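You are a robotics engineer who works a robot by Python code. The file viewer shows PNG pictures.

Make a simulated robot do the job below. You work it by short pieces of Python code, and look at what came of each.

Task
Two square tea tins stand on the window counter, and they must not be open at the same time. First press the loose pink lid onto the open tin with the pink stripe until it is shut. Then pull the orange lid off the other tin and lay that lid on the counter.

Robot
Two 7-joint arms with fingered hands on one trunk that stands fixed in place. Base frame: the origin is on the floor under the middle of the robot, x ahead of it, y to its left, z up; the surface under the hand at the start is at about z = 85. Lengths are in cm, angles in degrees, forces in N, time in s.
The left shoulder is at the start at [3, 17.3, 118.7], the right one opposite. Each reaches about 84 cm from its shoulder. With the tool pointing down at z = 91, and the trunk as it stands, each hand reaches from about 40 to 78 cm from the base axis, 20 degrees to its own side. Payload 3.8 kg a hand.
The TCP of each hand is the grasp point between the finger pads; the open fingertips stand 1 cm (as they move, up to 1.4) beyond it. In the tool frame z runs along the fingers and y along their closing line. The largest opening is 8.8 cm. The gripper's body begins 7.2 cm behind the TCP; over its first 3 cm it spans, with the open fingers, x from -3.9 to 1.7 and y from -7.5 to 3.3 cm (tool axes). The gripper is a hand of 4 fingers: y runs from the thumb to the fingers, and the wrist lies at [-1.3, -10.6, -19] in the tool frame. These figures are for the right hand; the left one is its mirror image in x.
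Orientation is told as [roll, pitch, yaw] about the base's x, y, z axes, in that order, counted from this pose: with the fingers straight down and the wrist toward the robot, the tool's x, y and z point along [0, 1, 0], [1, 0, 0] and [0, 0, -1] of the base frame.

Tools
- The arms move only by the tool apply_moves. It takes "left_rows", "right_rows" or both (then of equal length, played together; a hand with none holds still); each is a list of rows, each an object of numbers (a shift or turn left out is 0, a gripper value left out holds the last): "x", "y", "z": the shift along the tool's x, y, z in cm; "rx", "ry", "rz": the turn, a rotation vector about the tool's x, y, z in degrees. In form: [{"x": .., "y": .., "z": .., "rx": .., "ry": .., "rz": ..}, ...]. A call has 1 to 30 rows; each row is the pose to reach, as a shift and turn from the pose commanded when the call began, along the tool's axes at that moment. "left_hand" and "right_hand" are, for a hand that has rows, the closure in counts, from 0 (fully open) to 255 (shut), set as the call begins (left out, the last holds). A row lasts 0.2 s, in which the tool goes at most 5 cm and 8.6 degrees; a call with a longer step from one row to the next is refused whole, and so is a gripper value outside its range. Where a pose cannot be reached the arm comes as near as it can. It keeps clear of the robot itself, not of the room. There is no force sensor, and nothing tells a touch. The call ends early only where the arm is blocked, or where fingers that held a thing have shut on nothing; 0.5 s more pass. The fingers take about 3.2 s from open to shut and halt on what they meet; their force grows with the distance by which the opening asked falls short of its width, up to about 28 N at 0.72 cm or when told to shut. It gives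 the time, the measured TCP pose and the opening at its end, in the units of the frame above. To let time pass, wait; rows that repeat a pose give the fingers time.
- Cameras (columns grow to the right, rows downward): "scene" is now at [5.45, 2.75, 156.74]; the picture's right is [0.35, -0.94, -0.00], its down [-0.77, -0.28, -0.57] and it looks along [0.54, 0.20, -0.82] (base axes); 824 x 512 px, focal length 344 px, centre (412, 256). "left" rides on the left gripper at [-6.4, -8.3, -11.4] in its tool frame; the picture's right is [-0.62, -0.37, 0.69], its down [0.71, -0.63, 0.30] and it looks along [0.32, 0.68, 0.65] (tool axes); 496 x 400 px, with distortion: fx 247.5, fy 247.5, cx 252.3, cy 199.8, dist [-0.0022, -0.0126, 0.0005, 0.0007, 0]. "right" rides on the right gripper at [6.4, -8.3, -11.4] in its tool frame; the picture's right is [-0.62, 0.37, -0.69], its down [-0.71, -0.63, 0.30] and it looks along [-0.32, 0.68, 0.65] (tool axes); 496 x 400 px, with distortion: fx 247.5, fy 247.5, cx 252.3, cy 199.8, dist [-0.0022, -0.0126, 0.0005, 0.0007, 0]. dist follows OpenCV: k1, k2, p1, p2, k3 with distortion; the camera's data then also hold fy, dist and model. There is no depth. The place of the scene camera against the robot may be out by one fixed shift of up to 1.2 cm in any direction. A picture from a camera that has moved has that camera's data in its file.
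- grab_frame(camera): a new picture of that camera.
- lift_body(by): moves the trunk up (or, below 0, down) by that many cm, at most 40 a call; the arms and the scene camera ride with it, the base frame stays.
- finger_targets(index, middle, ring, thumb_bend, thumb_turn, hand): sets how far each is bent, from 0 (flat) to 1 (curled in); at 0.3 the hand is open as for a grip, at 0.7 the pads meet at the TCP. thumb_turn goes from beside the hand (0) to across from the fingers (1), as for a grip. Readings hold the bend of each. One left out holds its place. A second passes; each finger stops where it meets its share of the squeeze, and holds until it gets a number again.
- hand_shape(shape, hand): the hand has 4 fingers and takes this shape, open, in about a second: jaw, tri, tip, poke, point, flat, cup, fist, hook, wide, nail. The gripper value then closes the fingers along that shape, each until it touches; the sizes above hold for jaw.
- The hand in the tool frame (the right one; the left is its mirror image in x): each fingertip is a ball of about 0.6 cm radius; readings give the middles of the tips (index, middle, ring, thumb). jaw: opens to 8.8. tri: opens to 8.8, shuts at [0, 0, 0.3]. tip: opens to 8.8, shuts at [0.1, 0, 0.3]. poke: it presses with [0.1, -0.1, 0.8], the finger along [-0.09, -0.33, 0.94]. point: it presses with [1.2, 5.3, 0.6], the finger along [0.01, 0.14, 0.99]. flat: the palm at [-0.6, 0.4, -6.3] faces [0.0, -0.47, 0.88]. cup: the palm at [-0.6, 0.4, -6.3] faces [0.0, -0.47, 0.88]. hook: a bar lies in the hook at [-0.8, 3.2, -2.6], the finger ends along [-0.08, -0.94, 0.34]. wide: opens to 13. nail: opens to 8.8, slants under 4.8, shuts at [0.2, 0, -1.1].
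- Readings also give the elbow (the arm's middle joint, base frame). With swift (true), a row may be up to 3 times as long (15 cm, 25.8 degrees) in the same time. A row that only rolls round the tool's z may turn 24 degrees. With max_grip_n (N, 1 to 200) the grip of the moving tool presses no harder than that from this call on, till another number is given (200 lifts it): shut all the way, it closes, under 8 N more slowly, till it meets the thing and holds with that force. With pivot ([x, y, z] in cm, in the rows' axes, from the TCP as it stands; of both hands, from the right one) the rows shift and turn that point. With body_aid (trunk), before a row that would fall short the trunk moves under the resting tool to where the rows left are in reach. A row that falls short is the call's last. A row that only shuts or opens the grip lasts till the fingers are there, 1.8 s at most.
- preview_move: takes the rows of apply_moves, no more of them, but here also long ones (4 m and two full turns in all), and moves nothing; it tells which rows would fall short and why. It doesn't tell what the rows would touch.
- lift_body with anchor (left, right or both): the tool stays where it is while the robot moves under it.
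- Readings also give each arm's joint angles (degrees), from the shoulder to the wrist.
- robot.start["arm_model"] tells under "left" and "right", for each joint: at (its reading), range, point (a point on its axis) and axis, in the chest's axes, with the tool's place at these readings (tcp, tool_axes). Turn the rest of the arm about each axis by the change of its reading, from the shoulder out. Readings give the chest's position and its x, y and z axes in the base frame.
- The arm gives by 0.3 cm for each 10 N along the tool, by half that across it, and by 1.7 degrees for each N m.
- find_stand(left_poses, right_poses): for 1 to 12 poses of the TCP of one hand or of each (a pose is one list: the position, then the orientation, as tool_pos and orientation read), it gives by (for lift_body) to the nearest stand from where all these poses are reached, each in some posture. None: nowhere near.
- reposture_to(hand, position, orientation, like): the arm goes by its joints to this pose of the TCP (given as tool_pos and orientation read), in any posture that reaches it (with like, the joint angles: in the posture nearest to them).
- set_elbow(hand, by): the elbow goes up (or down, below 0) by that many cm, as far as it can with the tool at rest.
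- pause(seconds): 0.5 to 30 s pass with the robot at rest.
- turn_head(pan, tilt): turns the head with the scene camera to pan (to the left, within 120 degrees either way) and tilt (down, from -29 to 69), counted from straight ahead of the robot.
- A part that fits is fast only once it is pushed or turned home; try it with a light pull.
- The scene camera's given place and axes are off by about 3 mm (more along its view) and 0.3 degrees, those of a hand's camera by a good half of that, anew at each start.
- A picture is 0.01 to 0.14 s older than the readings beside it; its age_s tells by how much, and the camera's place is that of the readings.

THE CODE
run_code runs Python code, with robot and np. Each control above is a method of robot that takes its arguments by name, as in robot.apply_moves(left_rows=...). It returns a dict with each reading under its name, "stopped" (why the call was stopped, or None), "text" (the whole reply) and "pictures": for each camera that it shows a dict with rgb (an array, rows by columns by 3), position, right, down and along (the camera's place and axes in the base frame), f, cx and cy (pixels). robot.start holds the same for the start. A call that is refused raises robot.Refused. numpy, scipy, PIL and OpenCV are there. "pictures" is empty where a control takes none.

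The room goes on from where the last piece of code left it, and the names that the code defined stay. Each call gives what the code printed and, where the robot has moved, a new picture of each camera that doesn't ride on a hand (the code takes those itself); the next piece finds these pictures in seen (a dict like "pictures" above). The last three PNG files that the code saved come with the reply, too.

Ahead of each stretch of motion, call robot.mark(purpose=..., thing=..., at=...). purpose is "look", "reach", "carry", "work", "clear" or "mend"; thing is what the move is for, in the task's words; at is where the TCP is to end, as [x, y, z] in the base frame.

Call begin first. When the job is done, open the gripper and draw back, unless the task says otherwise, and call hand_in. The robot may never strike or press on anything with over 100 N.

Request:
begin()

```text
The code runs in /workdir/runs/start0.
t: 0.0
left_tool_pos: [47.38, 18.35, 118.64]
left_orientation: [0.0, 0.1, 0.0]
left_finger_gap: 8.73
left_shape: jaw
left_bend: [0.3, 0.3, 0.3, 0.3, 0.97]
left_fingertips: [[-0.5, 4.94, 0.24], [0.86, 4.98, 0.28], [2.31, 5.06, 0.04], [-0.06, -4.96, 0.05]]
left_joint angles: [-7.7, 6.3, -0.4, 116.1, -46.4, 28.8, 36.4]
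left_elbow: [10.08, 27.03, 148.68]
right_tool_pos: [51.31, -24.15, 108.63]
right_orientation: [-0.1, 0.0, -0.1]
right_finger_gap: 8.76
right_shape: jaw
right_bend: [0.3, 0.3, 0.3, 0.3, 0.97]
right_fingertips: [[0.52, 4.9, 0.19], [-0.94, 4.99, 0.29], [-2.2, 4.98, -0.02], [0.0, -5.03, 0.06]]
right_joint angles: [-10.0, 20.4, -20.1, 114.3, -36.9, 8.3, 21.7]
right_elbow: [17.44, -26.11, 146.43]
trunk travel left (down, up): [-19.4, 39.6]
chest position: [-0.0, 0.07, 118.66]
chest axes: [[1.0, 0.0004, -0.0002], [-0.0004, 1.0, 0.0], [0.0002, 0.0, 1.0]]
head pan, tilt: [20.3, 54.9]
at 0 s; pictures: scene
```

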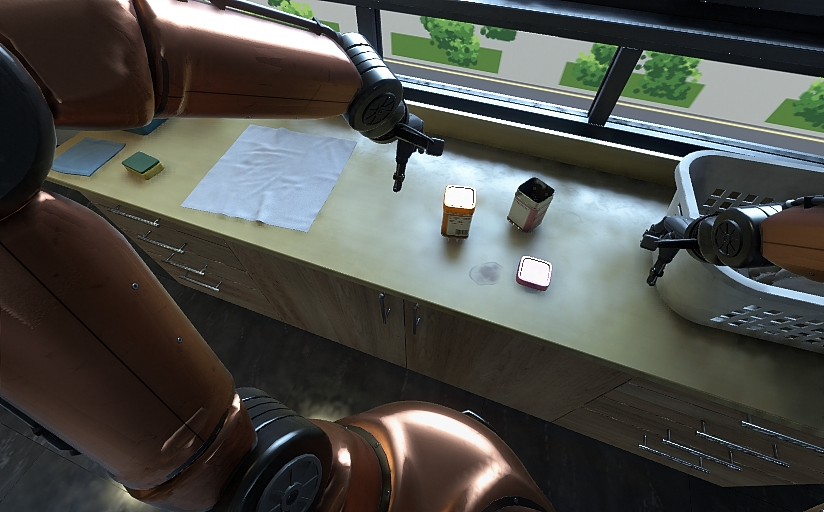

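```python
import numpy as np, cv2
from PIL import Image
print(robot.start.keys())
print(robot.start['arm_model'])
P=robot.start['pictures']['scene']
print({k:v for k,v in P.items() if k!='rgb'})
def crop(p,box,s,name):
    im=Image.fromarray(p['rgb']).crop(box)
    im=im.resize((int(im.width*s),int(im.height*s)),Image.LANCZOS); im.save(name)
crop(P,(420,160,590,310),7,'a.png')
L=robot.grab_frame(camera='left')['pictures']['left']
R=robot.grab_frame(camera='right')['pictures']['right']
crop(L,(0,0,496,400),2,'l.png');crop(R,(0,0,496,400),2,'r.png')
print({k:v for k,v in L.items() if k!='rgb'});print({k:v for k,v in R.items() if k!='rgb'})
```

```text
dict_keys(['stopped', 'text', 't', 'left_tool_pos', 'left_orientation', 'left_finger_gap', 'left_shape', 'left_bend', 'left_fingertips', 'left_joint angles', 'left_elbow', 'right_tool_pos', 'right_orientation', 'right_finger_gap', 'right_shape', 'right_bend', 'right_fingertips', 'right_joint angles', 'right_elbow', 'trunk travel left (down, up)', 'chest position', 'chest axes', 'head pan, tilt', 'pictures', 'arm_model'])
{'left': {'at': [-7.74, 6.32, -0.37, 116.12, -46.38, 28.77, 36.4], 'range': [[-129.0, 129.0], [-84.0, 118.0], [-147.0, 147.0], [2.0, 147.0], [-164.0, 164.0], [-115.0, 115.0], [-172.0, 172.0]], 'point': [[2.97, 11.92, -14.83], [2.97, 17.34, 0.03], [4.02, 20.51, 9.11], [9.98, 27.32, 30.08], [19.84, 25.4, 28.54], [36.78, 19.63, 19.09], [41.0, 19.63, 13.5]], 'axis': [[-0.0002, 0.3429, 0.9394], [0.1348, 0.9308, -0.3397], [-0.1089, -0.3269, -0.9388], [0.1284, 0.9318, -0.3394], [-0.8372, 0.2853, 0.4667], [0.4735, 0.8051, 0.3572], [-0.6021, -0.0001, 0.7984]], 'slides': [False, False, False, False, False, False, False], 'tcp': [47.38, 18.37, 0.11], 'tool_axes': [[-0.0003, 1.0, -0.0001], [1.0, 0.0003, 0.0003], [0.0003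, -0.0001, -1.0]]}, 'right': {'at': [-10.02, 20.43, -20.05, 114.33, -36.92, 8.3, 21.67], 'range': [[-129.0, 129.0], [-84.0, 118.0], [-147.0, 147.0], [2.0, 147.0], [-164.0, 164.0], [-115.0, 115.0], [-172.0, 172.0]], 'point': [[2.97, -11.92, -14.83], [2.97, -17.34, 0.03], [6.29, -19.9, 8.74], [17.33, -26.08, 27.77], [26.49, -26.51, 23.38], [40.72, -25.43, 9.03], [44.93, -25.43, 3.44]], 'axis': [[0.0002, 0.3429, -0.9394], [-0.1741, 0.925, 0.3376], [0.3435, -0.2643, 0.9012], [0.1529, 0.9625, 0.224], [0.7028, 0.0535, -0.7094], [-0.2952, 0.9292, -0.2224], [0.6021, 0.0002, -0.7985]], 'slides': [False, False, False, False, False, False, False], 'tcp': [51.31, -24.17, -9.95], 'tool_axes': [[-0.0003, 1.0, 0.0], [1.0, 0.0003, 0.0003], [0.0003, 0.0, -1.0]]}}
{'position': array([  5.45,   2.75, 156.74]), 'right': array([ 3.474e-01, -9.377e-01, -1.000e-04]), 'down': array([-0.7676, -0.2844, -0.5743]), 'along': array([ 0.5385,  0.1996, -0.8186]), 'f': 344.0, 'cx': 412.0, 'cy': 256.0, 'age_s': 0.025}
{'position': array([ 38.98,  11.94, 130.25]), 'right': array([-0.3687, -0.6211, -0.6916]), 'down': array([-0.6304,  0.7139, -0.305 ]), 'along': array([ 0.6831,  0.3235, -0.6547]), 'f': 247.5, 'cx': 252.3, 'cy': 199.8, 'fy': 247.5, 'dist': array([-0.0022, -0.0126,  0.0005,  0.0007,  0.    ]), 'model': 'radial', 'age_s': 0.03}
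{'position': array([ 42.87, -17.59, 120.26]), 'right': array([ 0.3687, -0.6197,  0.6928]), 'down': array([-0.6291, -0.7151, -0.3047]), 'along': array([ 0.6843, -0.3235, -0.6535]), 'f': 247.5, 'cx': 252.3, 'cy': 199.8, 'fy': 247.5, 'dist': array([-0.0022, -0.0126,  0.0005,  0.0007,  0.    ]), 'model': 'radial', 'age_s': 0.03}
at 0 s; pictures: a.png, l.png, r.png
```

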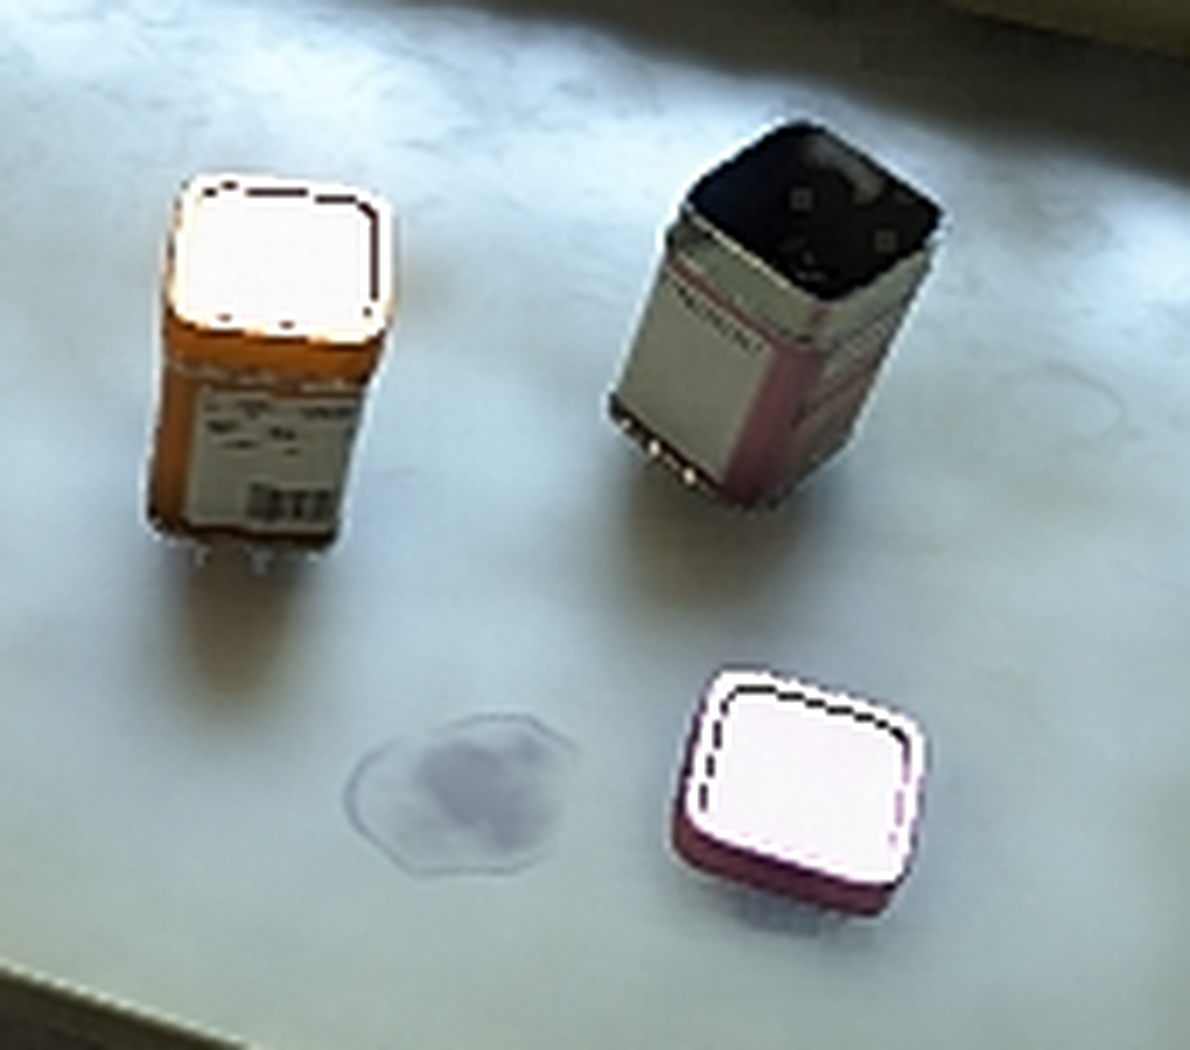

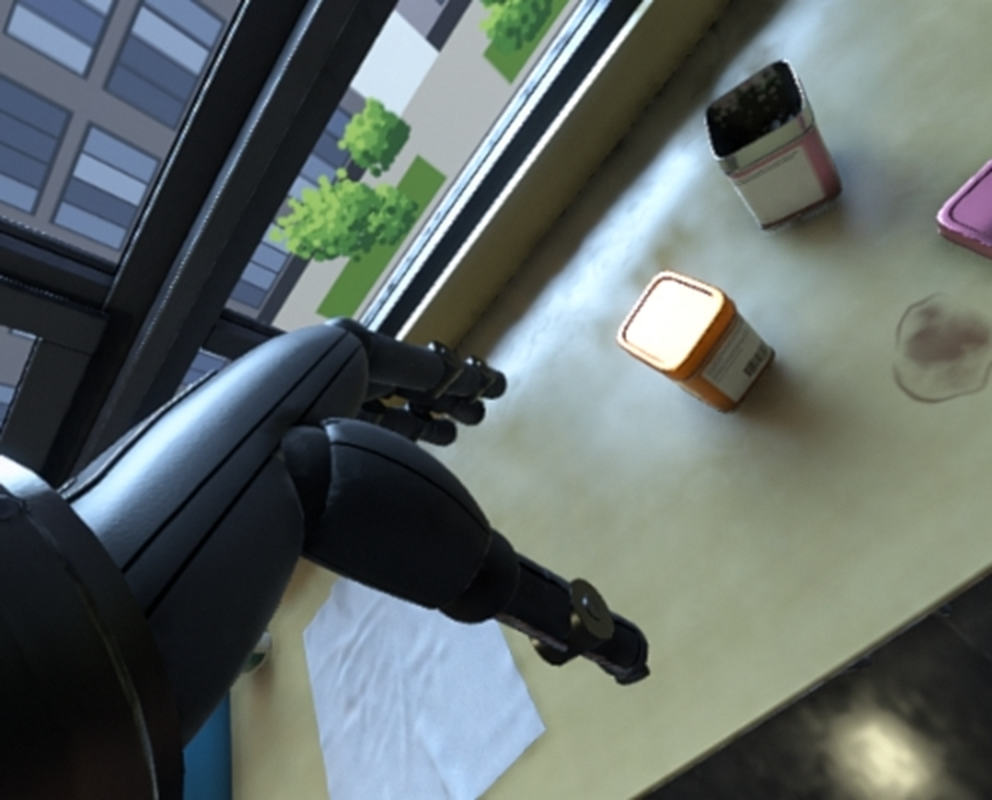

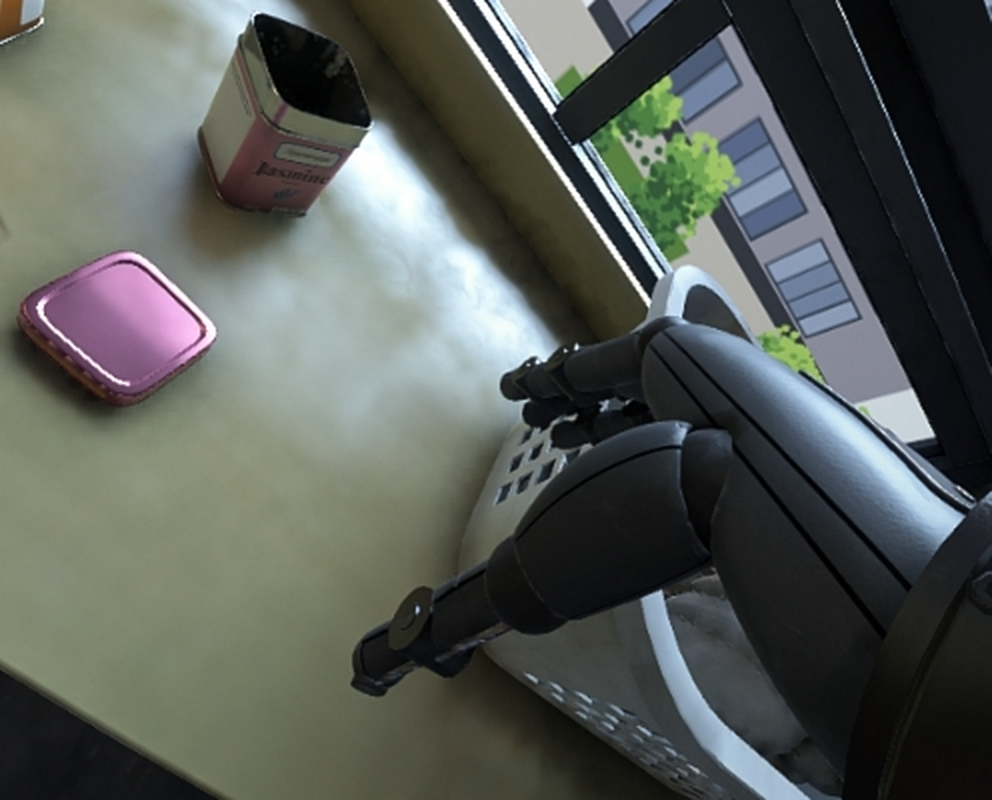

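```python
S0,L0,R0=P,L,R
def proj(p,X):
    X=np.atleast_2d(np.array(X,float))-p['position']
    z=X@p['along']; x=X@p['right']/z; y=X@p['down']/z
    if 'dist' in p:
        k1,k2,p1,p2,k3=p['dist']; r2=x*x+y*y
        d=1+k1*r2+k2*r2*r2+k3*r2**3
        x,y=x*d+2*p1*x*y+p2*(r2+2*x*x), y*d+p1*(r2+2*y*y)+2*p2*x*y
    return np.c_[p['cx']+p['f']*x,p['cy']+p.get('fy',p['f'])*y]
def ray(p,uv):
    if 'dist' in p:
        K=np.array([[p['f'],0,p['cx']],[0,p['fy'],p['cy']],[0,0,1]])
        x,y=cv2.undistortPoints(np.array([[uv]],float),K,np.array(p['dist']))[0,0]
    else: x,y=(uv[0]-p['cx'])/p['f'],(uv[1]-p['cy'])/p['f']
    d=p['along']+x*p['right']+y*p['down']; return d/np.linalg.norm(d)
def onz(p,uv,z):
    d=ray(p,uv); return p['position']+d*(z-p['position'][2])/d[2]
def tri(*obs):
    A=np.zeros((3,3));b=np.zeros(3)
    for p,uv in obs:
        d=ray(p,uv);M=np.eye(3)-np.outer(d,d);A+=M;b+=M@p['position']
    X=np.linalg.solve(A,b); return X,[np.round(proj(p,X)[0]-uv,1) for p,uv in obs]
from PIL import ImageDraw
def view(p,box,s,name,curves=(),gamma=1.0,grid=True):
    a=(255*(p['rgb']/255.)**gamma).astype(np.uint8)
    im=Image.fromarray(a).crop(box); im=im.resize((int(im.width*s),int(im.height*s)),Image.BICUBIC)
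    d=ImageDraw.Draw(im)
    if grid:
        for u in range((box[0]//10+1)*10,box[2],10):
            x=(u+.5-box[0])*s; d.line([(x,0),(x,8)],fill='yellow'); d.text((x+2,8),str(u),fill='yellow')
        for v in range((box[1]//10+1)*10,box[3],10):
            y=(v+.5-box[1])*s; d.line([(0,y),(8,y)],fill='yellow'); d.text((10,y-5),str(v),fill='yellow')
    for C,col in curves:
        q=(proj(p,C)+.5-np.array(box[:2]))*s
        if len(q)>1: d.line([tuple(x) for x in q],fill=col,width=1)
        else: d.ellipse([q[0,0]-3,q[0,1]-3,q[0,0]+3,q[0,1]+3],outline=col)
    if name: im.save(name)
    return im
view(R0,(0,0,200,210),5.5,'r.png',gamma=.7)
view(L0,(295,15,496,215),5.5,'l.png',gamma=.7)
view(S0,(430,165,570,300),8,'a.png',gamma=.7)
```

```text
at 0 s; pictures: r.png, l.png, a.png
```

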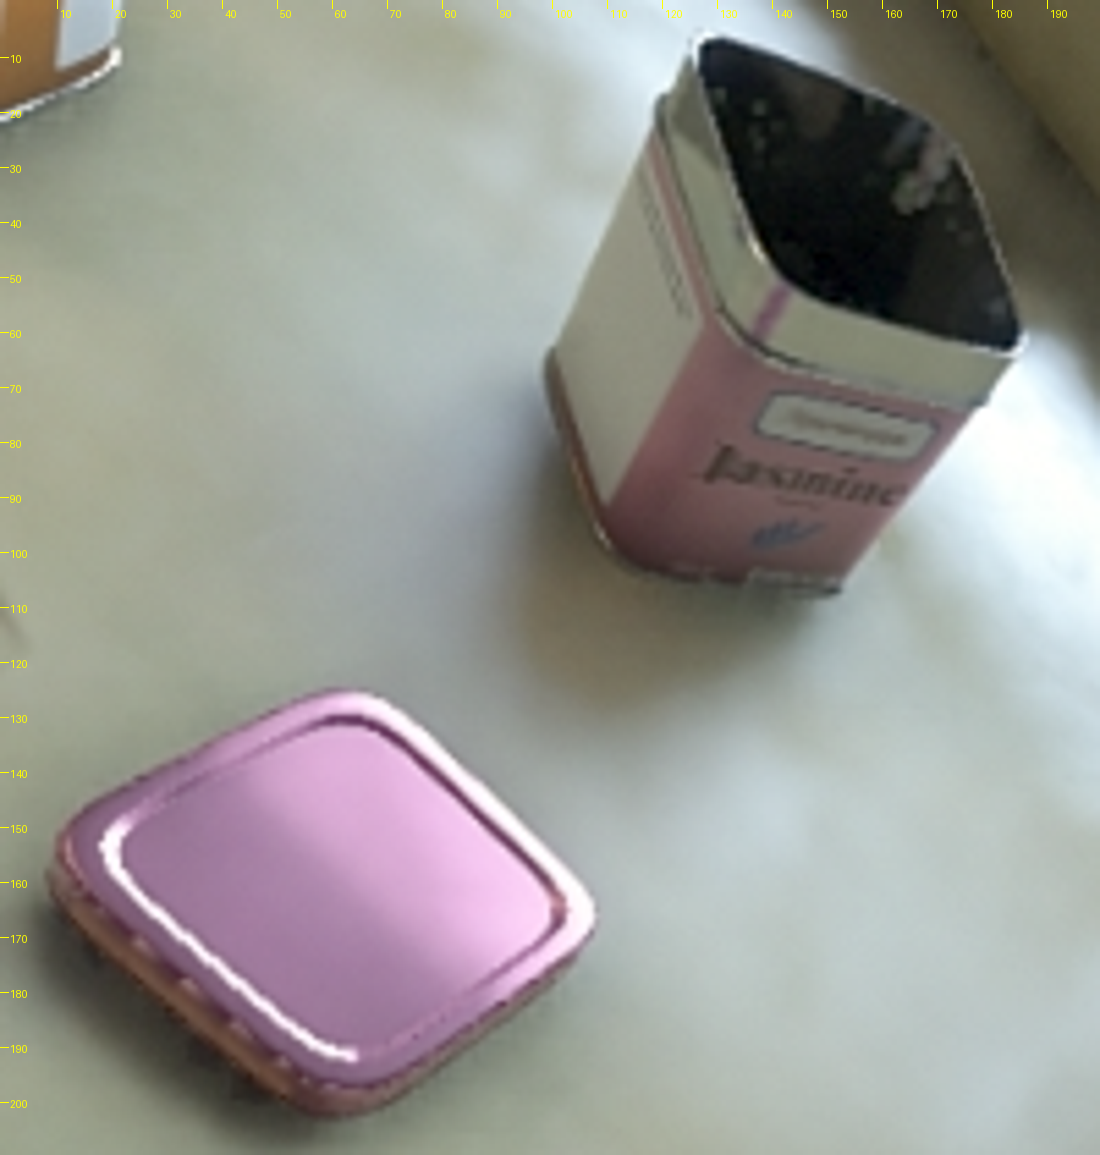

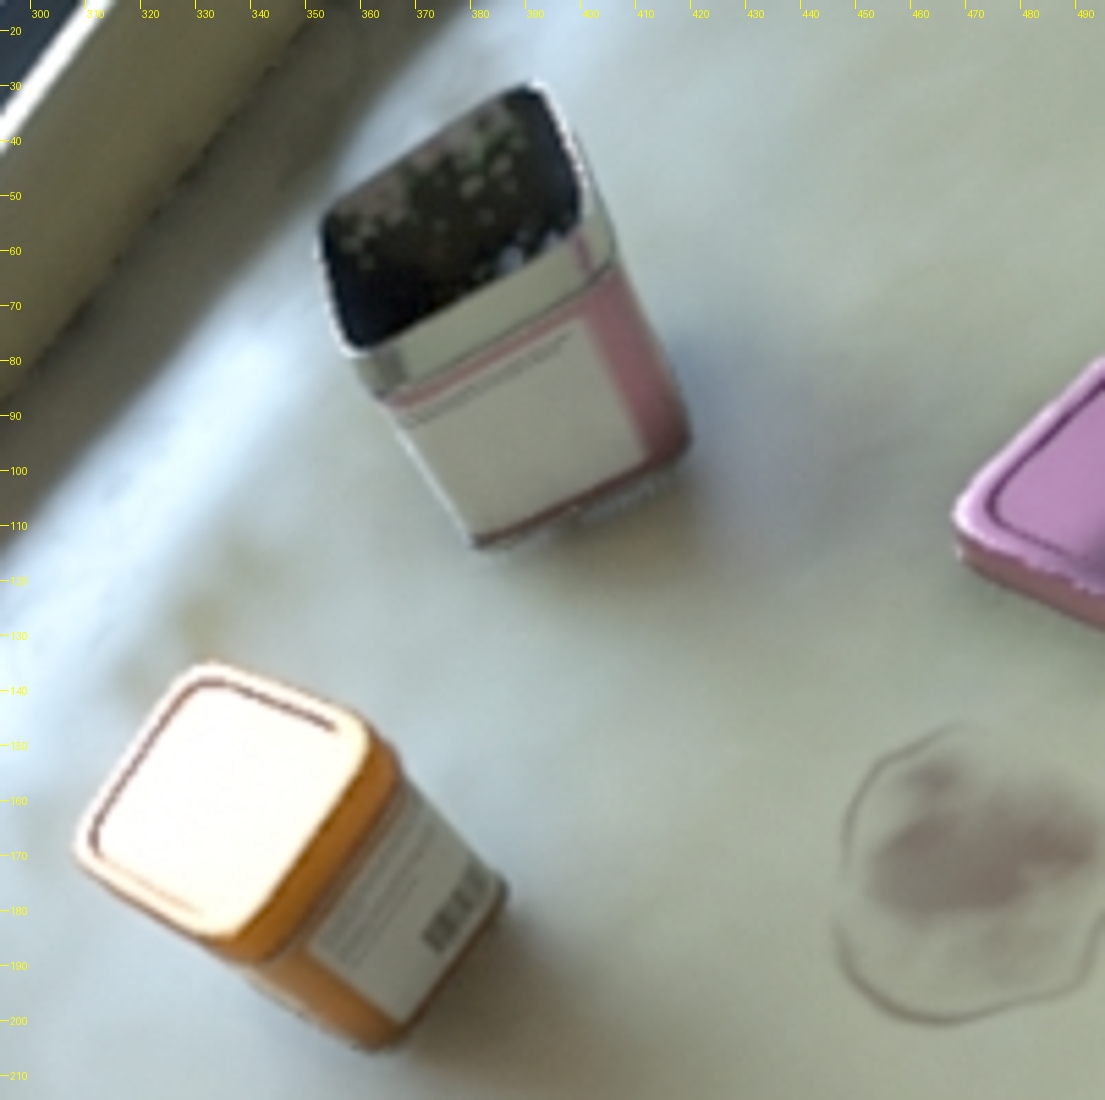

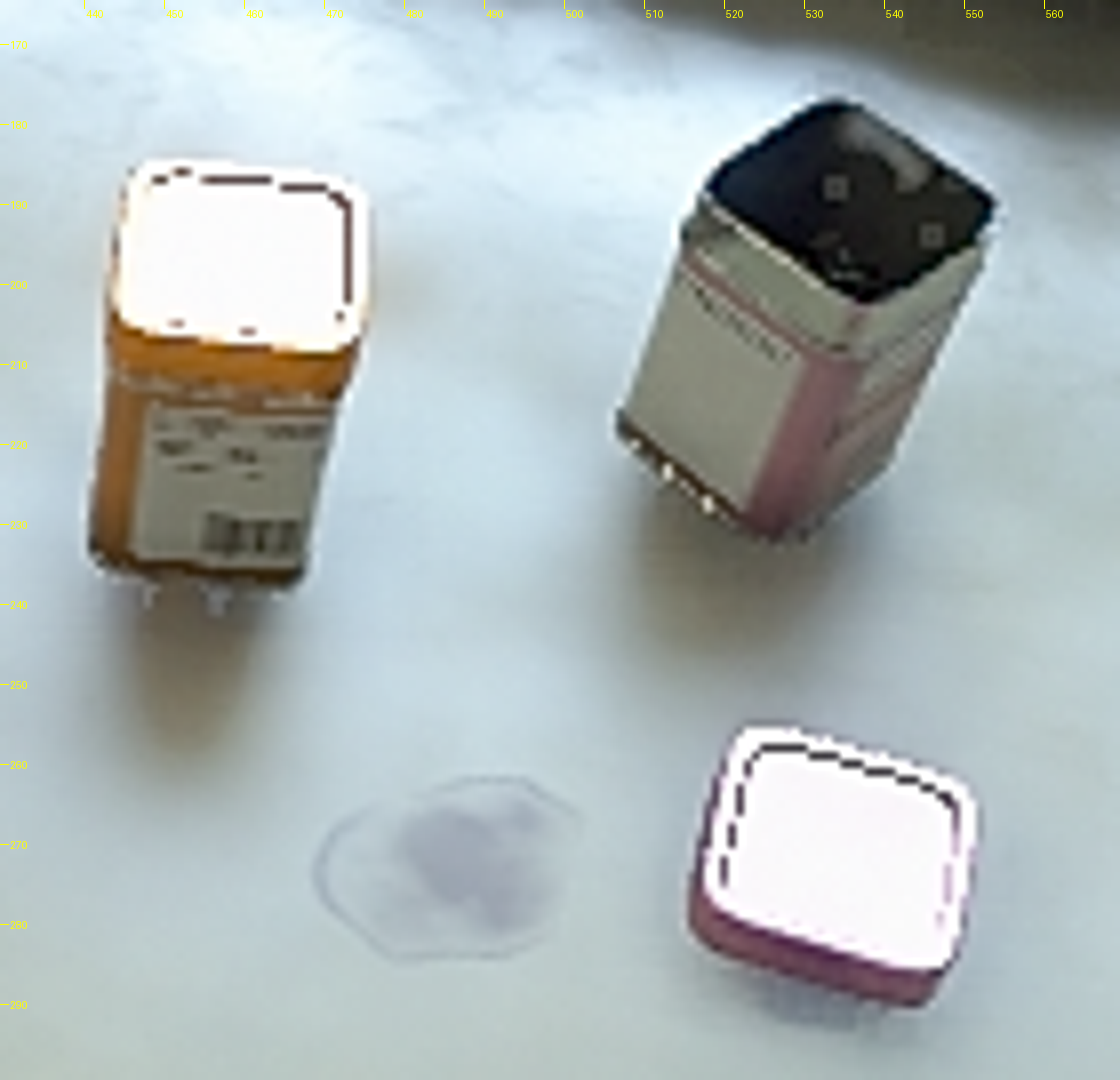

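```python
from scipy.optimize import least_squares
from scipy.spatial.transform import Rotation as Rot
def rsq(cx,cy,z,w,yaw,r,n=10):
    pts=[]
    for k,(sx,sy) in enumerate([(1,1),(-1,1),(-1,-1),(1,-1)]):
        for a in np.linspace(k*np.pi/2,(k+1)*np.pi/2,n):
            pts.append([sx*(w/2-r)+r*np.cos(a),sy*(w/2-r)+r*np.sin(a)])
    pts.append(pts[0]);pts=np.array(pts);c,s=np.cos(np.radians(yaw)),np.sin(np.radians(yaw))
    return np.c_[cx+c*pts[:,0]-s*pts[:,1],cy+s*pts[:,0]+c*pts[:,1],np.full(len(pts),z)]
def unz(pts,box,s): return np.array(pts,float)/s+np.array(box[:2])-.5
def pdist(q,uv):
    a=q[:-1];b=q[1:];d=b-a
    out=[]
    for p in uv:
        t=np.clip(((p-a)*d).sum(1)/((d*d).sum(1)+1e-12),0,1);e=p-(a+t[:,None]*d);n=np.hypot(*e.T);i=n.argmin()
        out.append(n[i]*np.sign(d[i,0]*e[i,1]-d[i,1]*e[i,0]))
    return np.array(out)
bR,bL,bS=(0,0,200,210),(295,15,496,215),(430,165,570,300)
pinR=unz([(700,38),(712,34),(780,56),(850,84),(915,112),(950,140),(975,190),(1000,255),(1023,330),(1020,350),(1000,353),(930,338),(860,316),(800,290),(770,260),(745,210),(720,130),(700,65)],bR,5.5)
pinL=unz([(530,84),(500,94),(420,143),(345,197),(321,222),(319,250),(330,300),(343,343),(360,353),(400,338),(480,292),(560,245),(582,215),(578,170),(560,125),(545,93)],bL,5.5)
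pinS=unz([(835,97),(800,108),(750,145),(710,178),(703,195),(740,225),(800,268),(850,302),(880,302),(930,268),(985,228),(998,205),(960,172),(900,130),(860,103)],bS,8)
def f(x):
    C=rsq(*x[:6])
    return np.r_[pdist(proj(R0,C),pinR),pdist(proj(L0,C),pinL),pdist(proj(S0,C-x[6:9]),pinS),x[6:9]*.7]
s=least_squares(f,[61,-3,94,6,-20,1,0,0,0]);print(s.x.round(2),np.std(s.fun));pt=s.x[:6];sh=s.x[6:9]
Sc=dict(S0);Sc['position']=S0['position']+sh
# pink lid groove
gR=unz([(345,718),(385,730),(450,792),(520,860),(558,900),(552,932),(500,970),(420,1027),(360,1055),(320,1048),(250,995),(180,935),(125,885),(110,850),(130,818),(200,778),(290,732)],bR,5.5)
gS=unz([(790,746),(870,765),(935,790),(956,810),(953,860),(940,920),(724,875),(731,835),(740,795),(752,755)],bS,8)
def f(x):
    C=rsq(*x[:6]);return np.r_[pdist(proj(R0,C),gR),pdist(proj(Sc,C),gS),pdist(proj(L0,C),gL)]
gL=unz([(1100,385),(1050,432),(1005,478),(992,503),(1005,525),(1050,548)],bL,5.5)
s=least_squares(f,[50,-8,87,5.5,0,1]);print('groove',s.x.round(2),np.std(s.fun));pg=s.x
oR=unz([(340,688),(390,702),(470,778),(550,853),(590,895),(594,925),(560,960),(480,1015),(400,1068),(350,1087),(300,1078),(220,1015),(140,942),(75,880),(60,845),(85,810),(180,757),(280,704)],bR,5.5)
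def f(x):
    C=rsq(x[0],x[1],pg[2]-.1,*x[2:5]);return pdist(proj(R0,C),oR)
s=least_squares(f,[pg[0],pg[1],6.5,pg[4],1]);print('lid outer',s.x.round(2),np.std(s.fun));pl=np.r_[s.x[:2],pg[2]-.1,s.x[2:]]
oL=unz([(210,661),(270,678),(340,706),(368,735),(360,770),(310,840),(255,915),(225,935),(170,915),(100,875),(76,848),(90,808),(140,735),(185,675)],bL,5.5)
oS=unz([(160,158),(250,164),(340,174),(368,200),(368,270),(360,330),(330,352),(240,345),(150,335),(116,305),(118,240),(128,180)],bS,8)
def f(x):
    C=rsq(*x[:6]);return np.r_[pdist(proj(L0,C),oL),pdist(proj(Sc,C),oS)]
s=least_squares(f,[57,10,95,6.5,10,1]);print('orange',s.x.round(2),np.std(s.fun));ot=s.x
def at(m,z,dw=0): return rsq(m[0],m[1],z,m[3]+dw,m[4],m[5]+dw/2)
cur=[(rsq(*pt),'red'),(at(pt,85),'lime'),(at(pt,pt[2]-1.6),'cyan'),(rsq(*pg),'red'),(rsq(*pl),'red'),(at(pl,85),'lime'),(rsq(*ot),'red'),(at(ot,85,-.3),'lime'),(at(ot,ot[2]-1.7),'cyan')]
view(R0,bR,5.5,'r.png',cur,.7);view(L0,bL,5.5,'l.png',cur,.7);view(Sc,bS,8,'a.png',cur,.7)
```

```text
[ 63.23 -13.71 100.5   12.34   6.32  -9.77  -1.13  -2.66   0.21] 5.198392203265083
groove [55.3  -5.43 89.05  3.88  9.6  -7.37] 4.037735282663648
lid outer [ 56.77 -10.2    8.82 -44.58   6.26] 0.9331747264286949
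orange [ 75.87  14.55  86.17  -8.81 -11.53 -21.89] 1.7947955402309217
at 0 s; pictures: r.png, l.png, a.png
```

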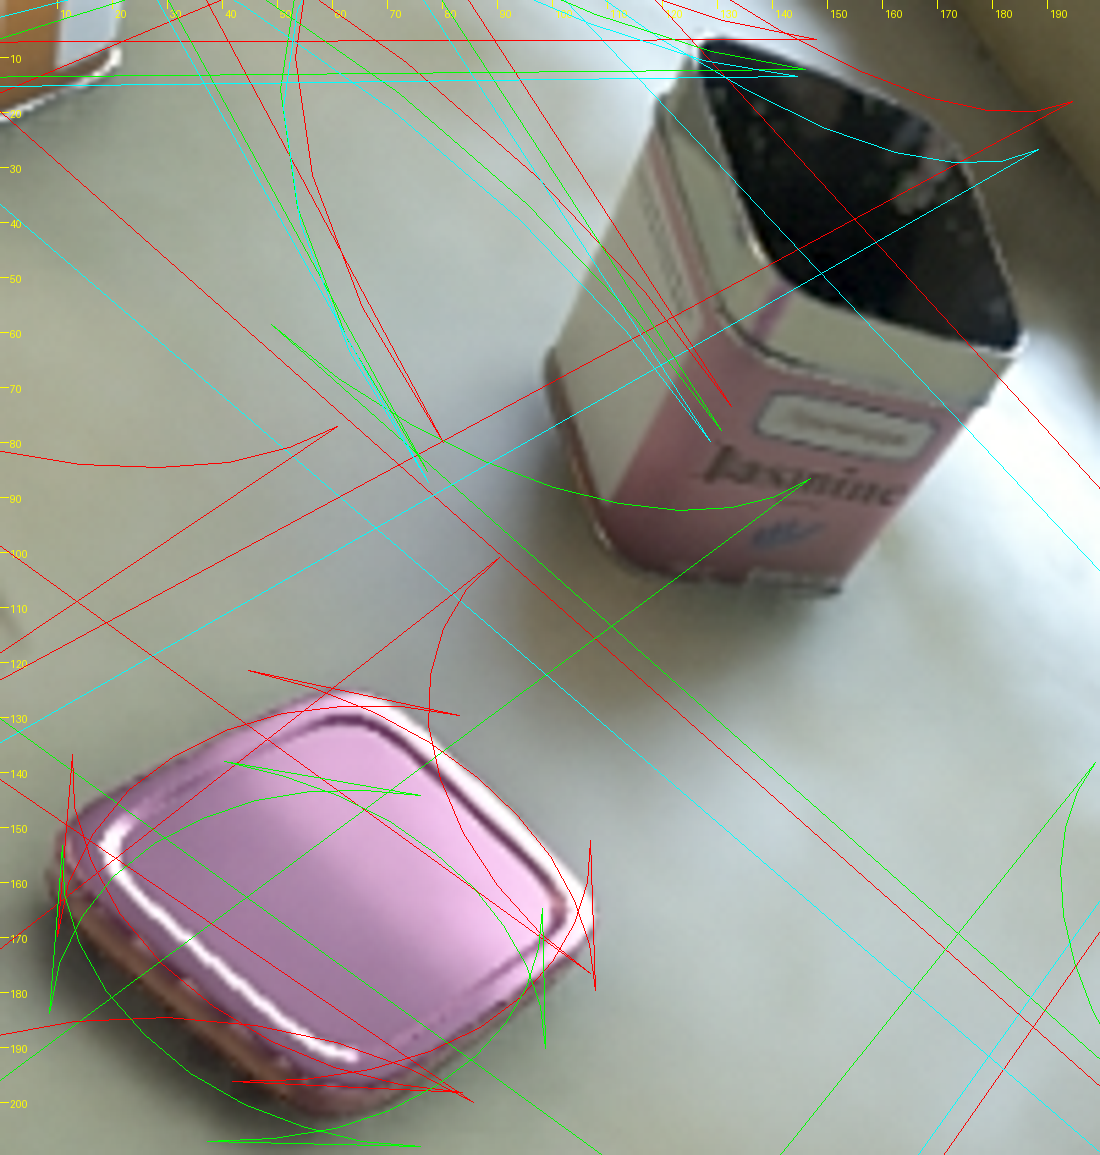

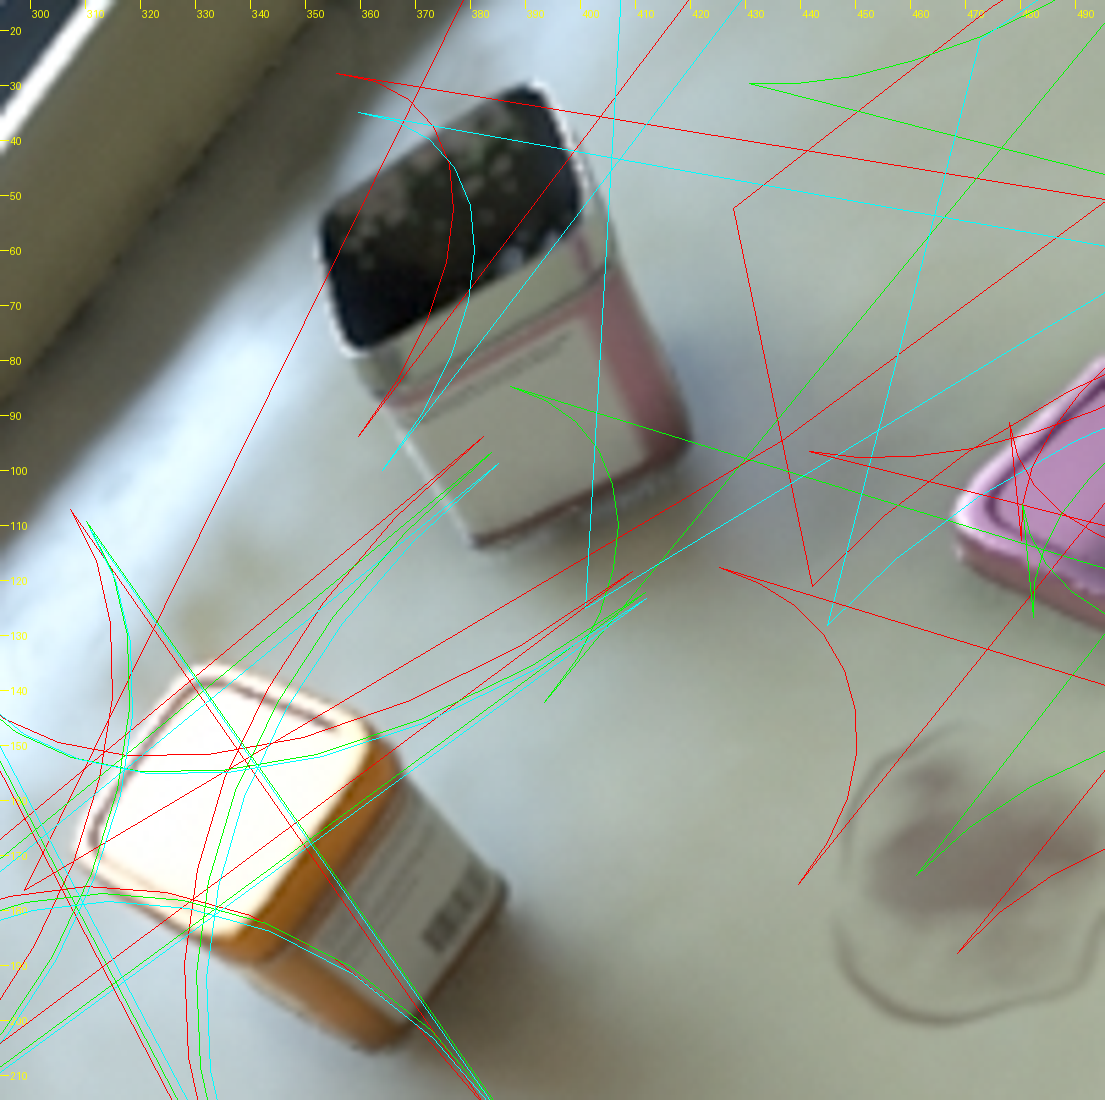

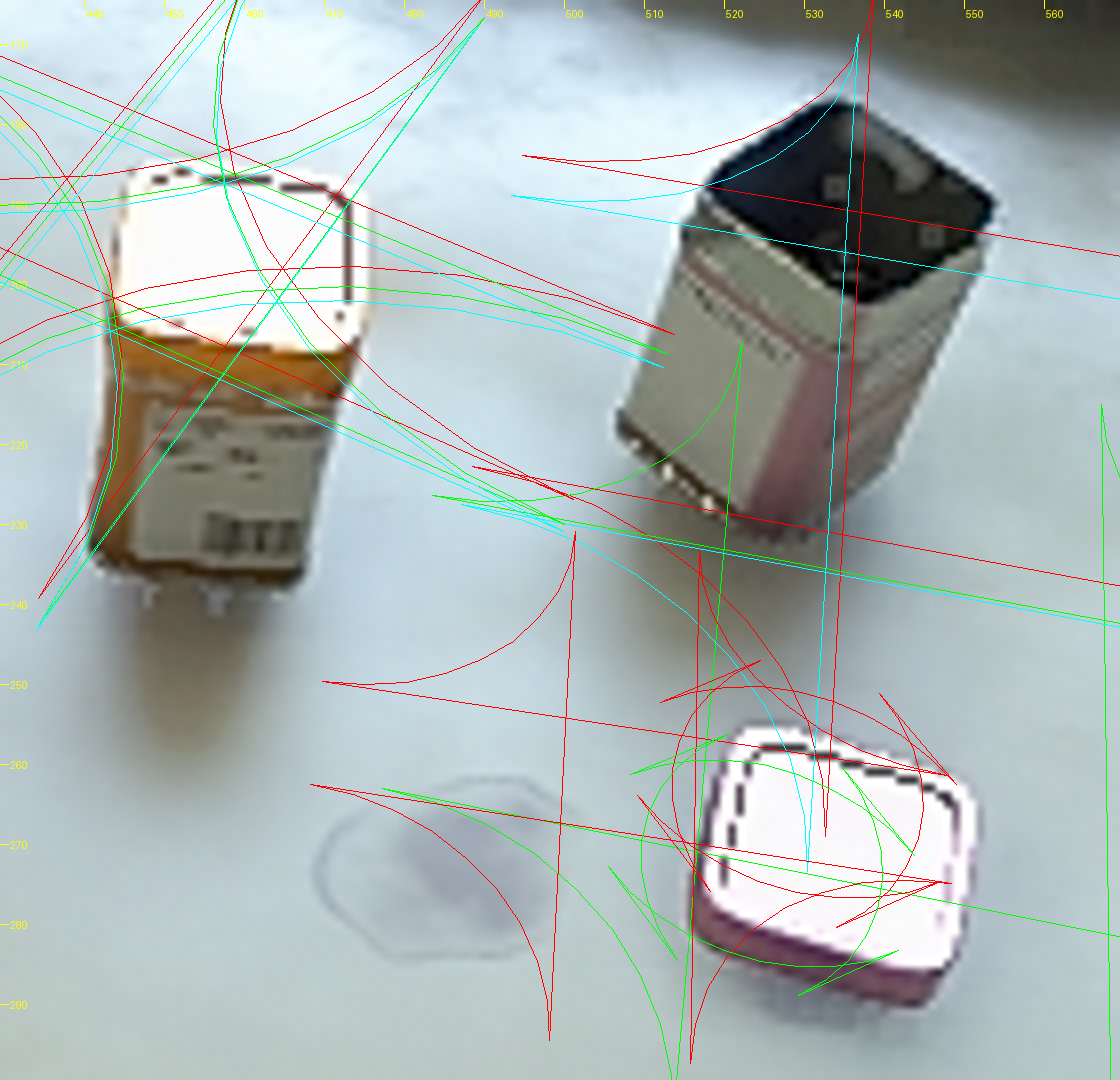

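```python
c1=tri((R0,pinR.mean(0)),(L0,pinL.mean(0)),(S0,pinS.mean(0)));print(c1)
c2=tri((R0,gR.mean(0)),(S0,(534,270)));print(c2)
c3=tri((L0,oL.mean(0)),(S0,oS.mean(0)));print(c3)
def f(x):
    C=rsq(*x[:6])
    return np.r_[pdist(proj(R0,C),pinR),pdist(proj(L0,C),pinL),pdist(proj(S0,C-x[6:9]),pinS),x[6:9]*.7,(x[5]-1.1)*2]
s=least_squares(f,[*c1[0],7,-20,1,0,0,0]);print(s.x.round(2),np.std(s.fun));pt=s.x[:6];sh=s.x[6:9]
Sc=dict(S0);Sc['position']=S0['position']+sh
def f(x):
    C=rsq(*x[:6]);return np.r_[pdist(proj(R0,C),gR),pdist(proj(Sc,C),gS),pdist(proj(L0,C),gL),(x[5]-1)*2]
s=least_squares(f,[*c2[0],6.5,5,1]);print('groove',s.x.round(2),np.std(s.fun));pg=s.x
def f(x):
    C=rsq(x[0],x[1],pg[2]-.1,*x[2:5]);return pdist(proj(R0,C),oR)
s=least_squares(f,[pg[0],pg[1],7.5,pg[4],1]);print('lid outer',s.x.round(2),np.std(s.fun));pl=np.r_[s.x[:2],pg[2]-.1,s.x[2:]]
def f(x):
    C=rsq(*x[:6]);return np.r_[pdist(proj(L0,C),oL),pdist(proj(Sc,C),oS),(x[5]-1.1)*2]
s=least_squares(f,[*c3[0],7,10,1]);print('orange',s.x.round(2),np.std(s.fun));ot=s.x
cur=[(rsq(*pt),'red'),(at(pt,85),'lime'),(at(pt,pt[2]-1.6),'cyan'),(rsq(*pg),'red'),(rsq(*pl),'red'),(at(pl,85),'lime'),(rsq(*ot),'red'),(at(ot,85,-.3),'lime'),(at(ot,ot[2]-1.7),'cyan')]
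view(R0,bR,5.5,'r.png',cur,.7);view(L0,bL,5.5,'l.png',cur,.7);view(Sc,bS,8,'a.png',cur,.7)
```

```text
(array([74.1952522 , -4.47460612, 96.91424378]), [array([ 0.3, -1.9]), array([-0.7,  1.9]), array([1.4, 0.6])])
(array([57.61576682, -9.36369279, 86.76527979]), [array([ 0.5, -1.8]), array([0.3, 0.9])])
(array([63.69536783, 12.06417335, 98.90358088]), [array([0.1, 2. ]), array([ 1.1, -0.7])])
[ 7.463e+01 -4.700e+00  9.666e+01  7.100e+00 -3.087e+01  1.270e+00
 -2.000e-02 -4.200e-01  1.100e-01] 0.438103007734289
groove [57.58 -9.76 87.2   6.39 -0.46  1.28] 0.6904221823110993
lid outer [57.55 -9.72  7.45 -0.19  1.33] 0.557727087911337
orange [65.92 12.11 96.7   7.44 11.67  1.4 ] 0.5181144379725829
at 0 s; pictures: r.png, l.png, a.png
```

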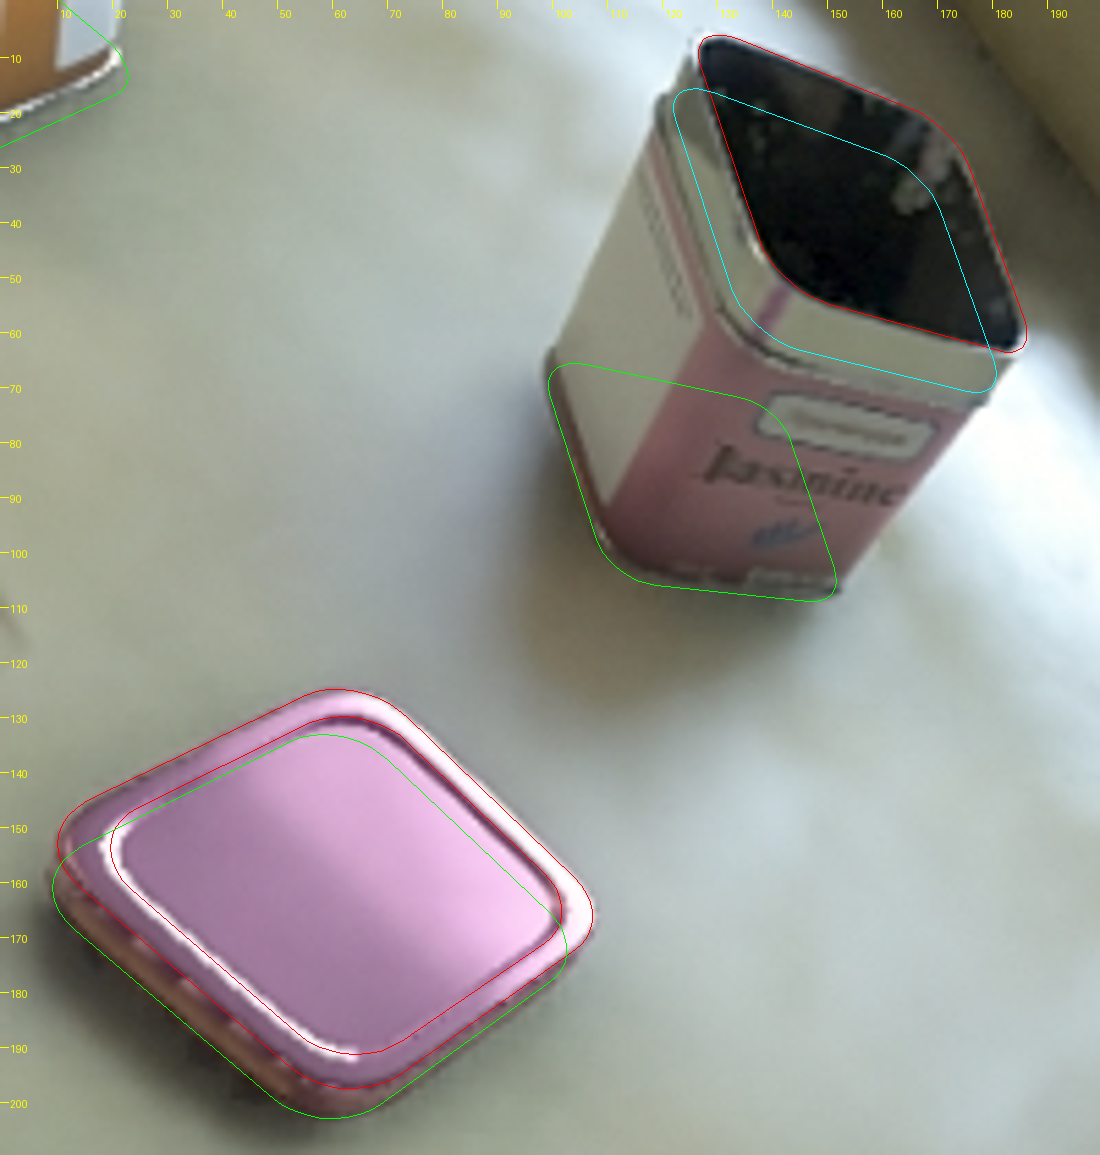

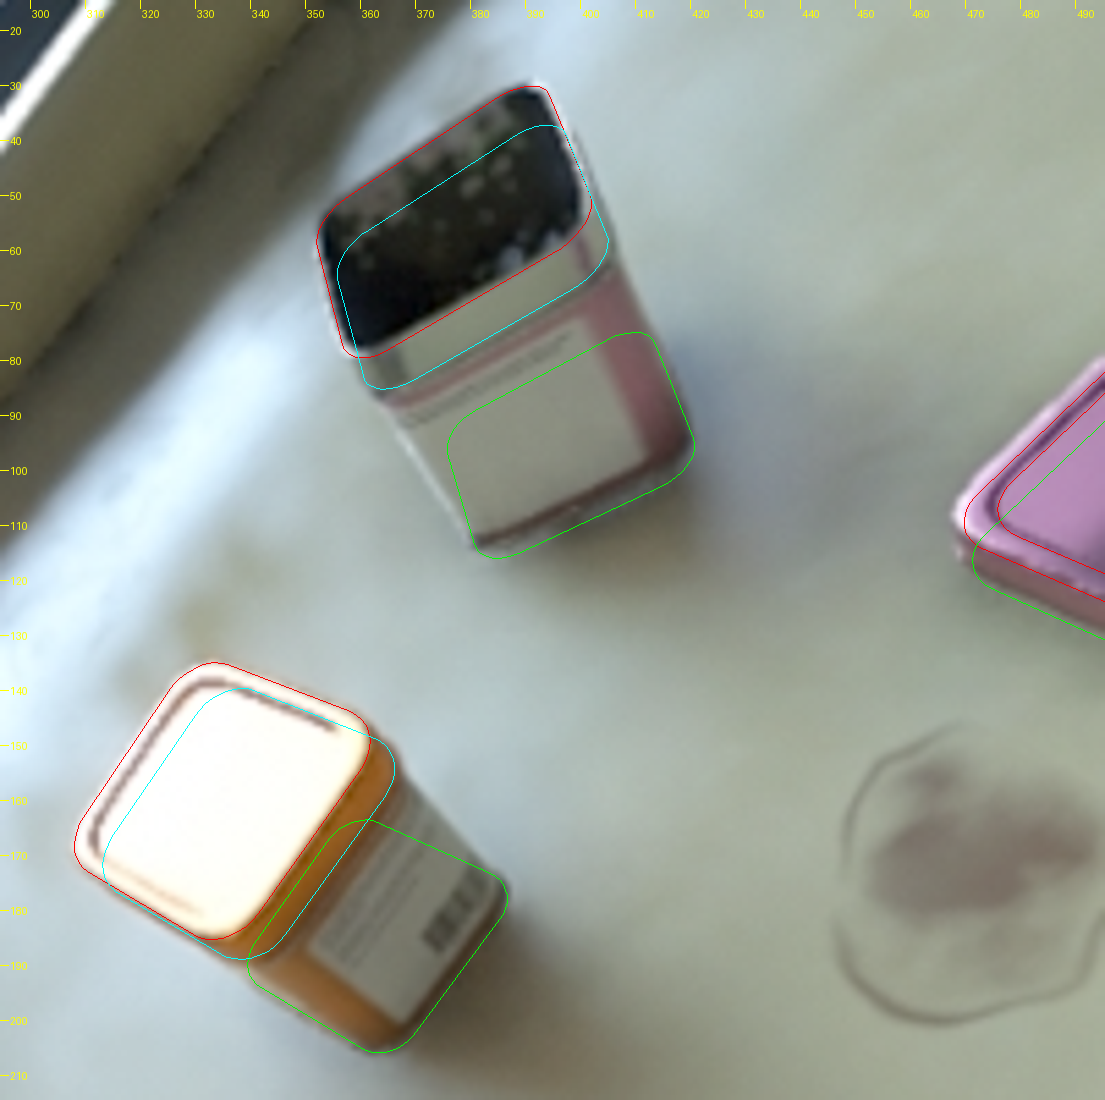

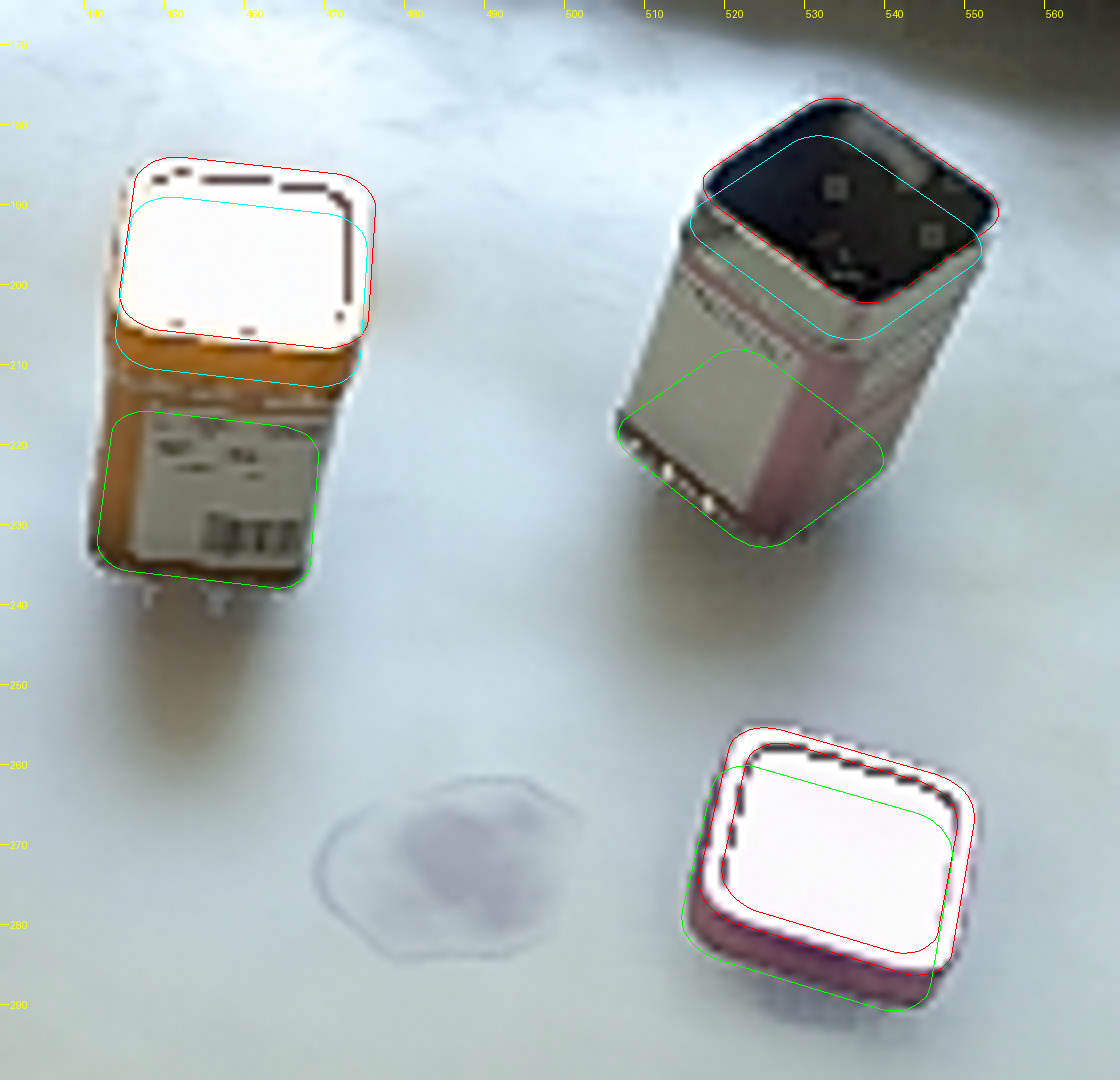

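```python
B0=np.array([[0,1,0],[1,0,0],[0,0,-1.]]).T
def ori(r,p,y): return Rot.from_euler('xyz',[r,p,y],degrees=True).as_matrix()@B0
def rpy(Rm): return Rot.from_matrix(Rm@B0.T).as_euler('xyz',degrees=True)
st=robot.start
cmd={h:(np.array(st[h+'_tool_pos'],float),ori(*st[h+'_orientation'])) for h in('left','right')}
def row(h,p,Rm):
    p0,R0_=cmd[h];d=R0_.T@(np.array(p,float)-p0);rv=Rot.from_matrix(R0_.T@Rm).as_rotvec(degrees=True)
    return dict(zip(['x','y','z','rx','ry','rz'],[float(v) for v in np.r_[d,rv]]))
for yw in(-31,59):
    poses=[([57.6,-9.4,94],ori(0,0,0)),([57.6,-9.4,86.6],ori(0,0,0)),([58,-9.4,98],ori(0,0,0)),([74.6,-4.7,101],ori(0,0,yw)),([74.6,-4.7,96],ori(0,0,yw)),([74.6,-4.7,103],ori(0,0,yw)),([70,4,103],ori(0,0,(yw+101.7)/2)),([65.9,12.1,103],ori(0,0,101.7)),([65.9,12.1,96],ori(0,0,101.7)),([65.9,12.1,103],ori(0,0,101.7)),([58,-5,100],ori(0,0,70)),([58,-5,86.6],ori(0,0,70))]
    r=robot.preview_move(right_rows=[row('right',*q) for q in poses]);print(yw,r['text'])
print('sill foot',onz(Sc,(560,160),85.2),onz(Sc,(660,184),85.2),onz(R0,(250,92),85.2))
print('basket',tri((Sc,(688,157)),(R0,(340,136))),tri((Sc,(678,175)),(R0,(327,152))))
print('basket foot',onz(Sc,(660,295),85.2),onz(R0,(232,280),85.2))
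print('edge',onz(Sc,(410,295),85.2),onz(Sc,(620,370),85.2))
print('cloth',onz(Sc,(357,142),85.2),onz(Sc,(307,232),85.2))
view(Sc,(560,100,824,380),4,'a.png',gamma=.7)
```

```text
-31 right hand would fall short: row 4, 5, 6, 7, 8, 9, 10, 11 (row 4: the arm is stretched; short by 1.7 cm and 3.0 degrees; another posture of the arm reaches the last pose; with body_aid the robot looks for a place from which the rows are in reach)
right fingertips at the last pose, as now bent (base frame): [[59.2, -0.2, 86.5], [60.5, -0.6, 86.4], [61.9, -1.0, 86.7], [56.3, -9.7, 86.6]]
59 right hand would fall short: row 4, 5, 6, 7, 8, 9, 10, 11 (row 4: the arm is stretched; short by 3.2 cm and 10.0 degrees; another posture of the arm reaches the last pose; with body_aid the robot looks for a place from which the rows are in reach)
right fingertips at the last pose, as now bent (base frame): [[59.2, -0.2, 86.5], [60.5, -0.6, 86.4], [61.9, -1.0, 86.7], [56.3, -9.7, 86.6]]
sill foot [103.62325244 -11.21763996  85.2       ] [102.85282849 -40.43988374  85.2       ] [106.40600899 -17.96936359  85.2       ]
basket (array([ 86.97931233, -34.2134162 , 105.47904861]), [array([-2.3, -0.2]), array([1.6, 1.7])]) (array([ 82.29512262, -33.47211495, 103.67859555]), [array([0.6, 0.2]), array([-0.4, -0.5])])
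basket foot [ 62.34417696 -38.9126065   85.2       ] [ 62.37601655 -39.4434074   85.2       ]
edge [41.877413   16.34040148 85.2       ] [ 40.52861845 -30.4553647   85.2       ]
cloth [89.5284575  52.94155748 85.2       ] [50.1674925 48.8701927 85.2      ]
at 0 s; pictures: scene, a.png
```

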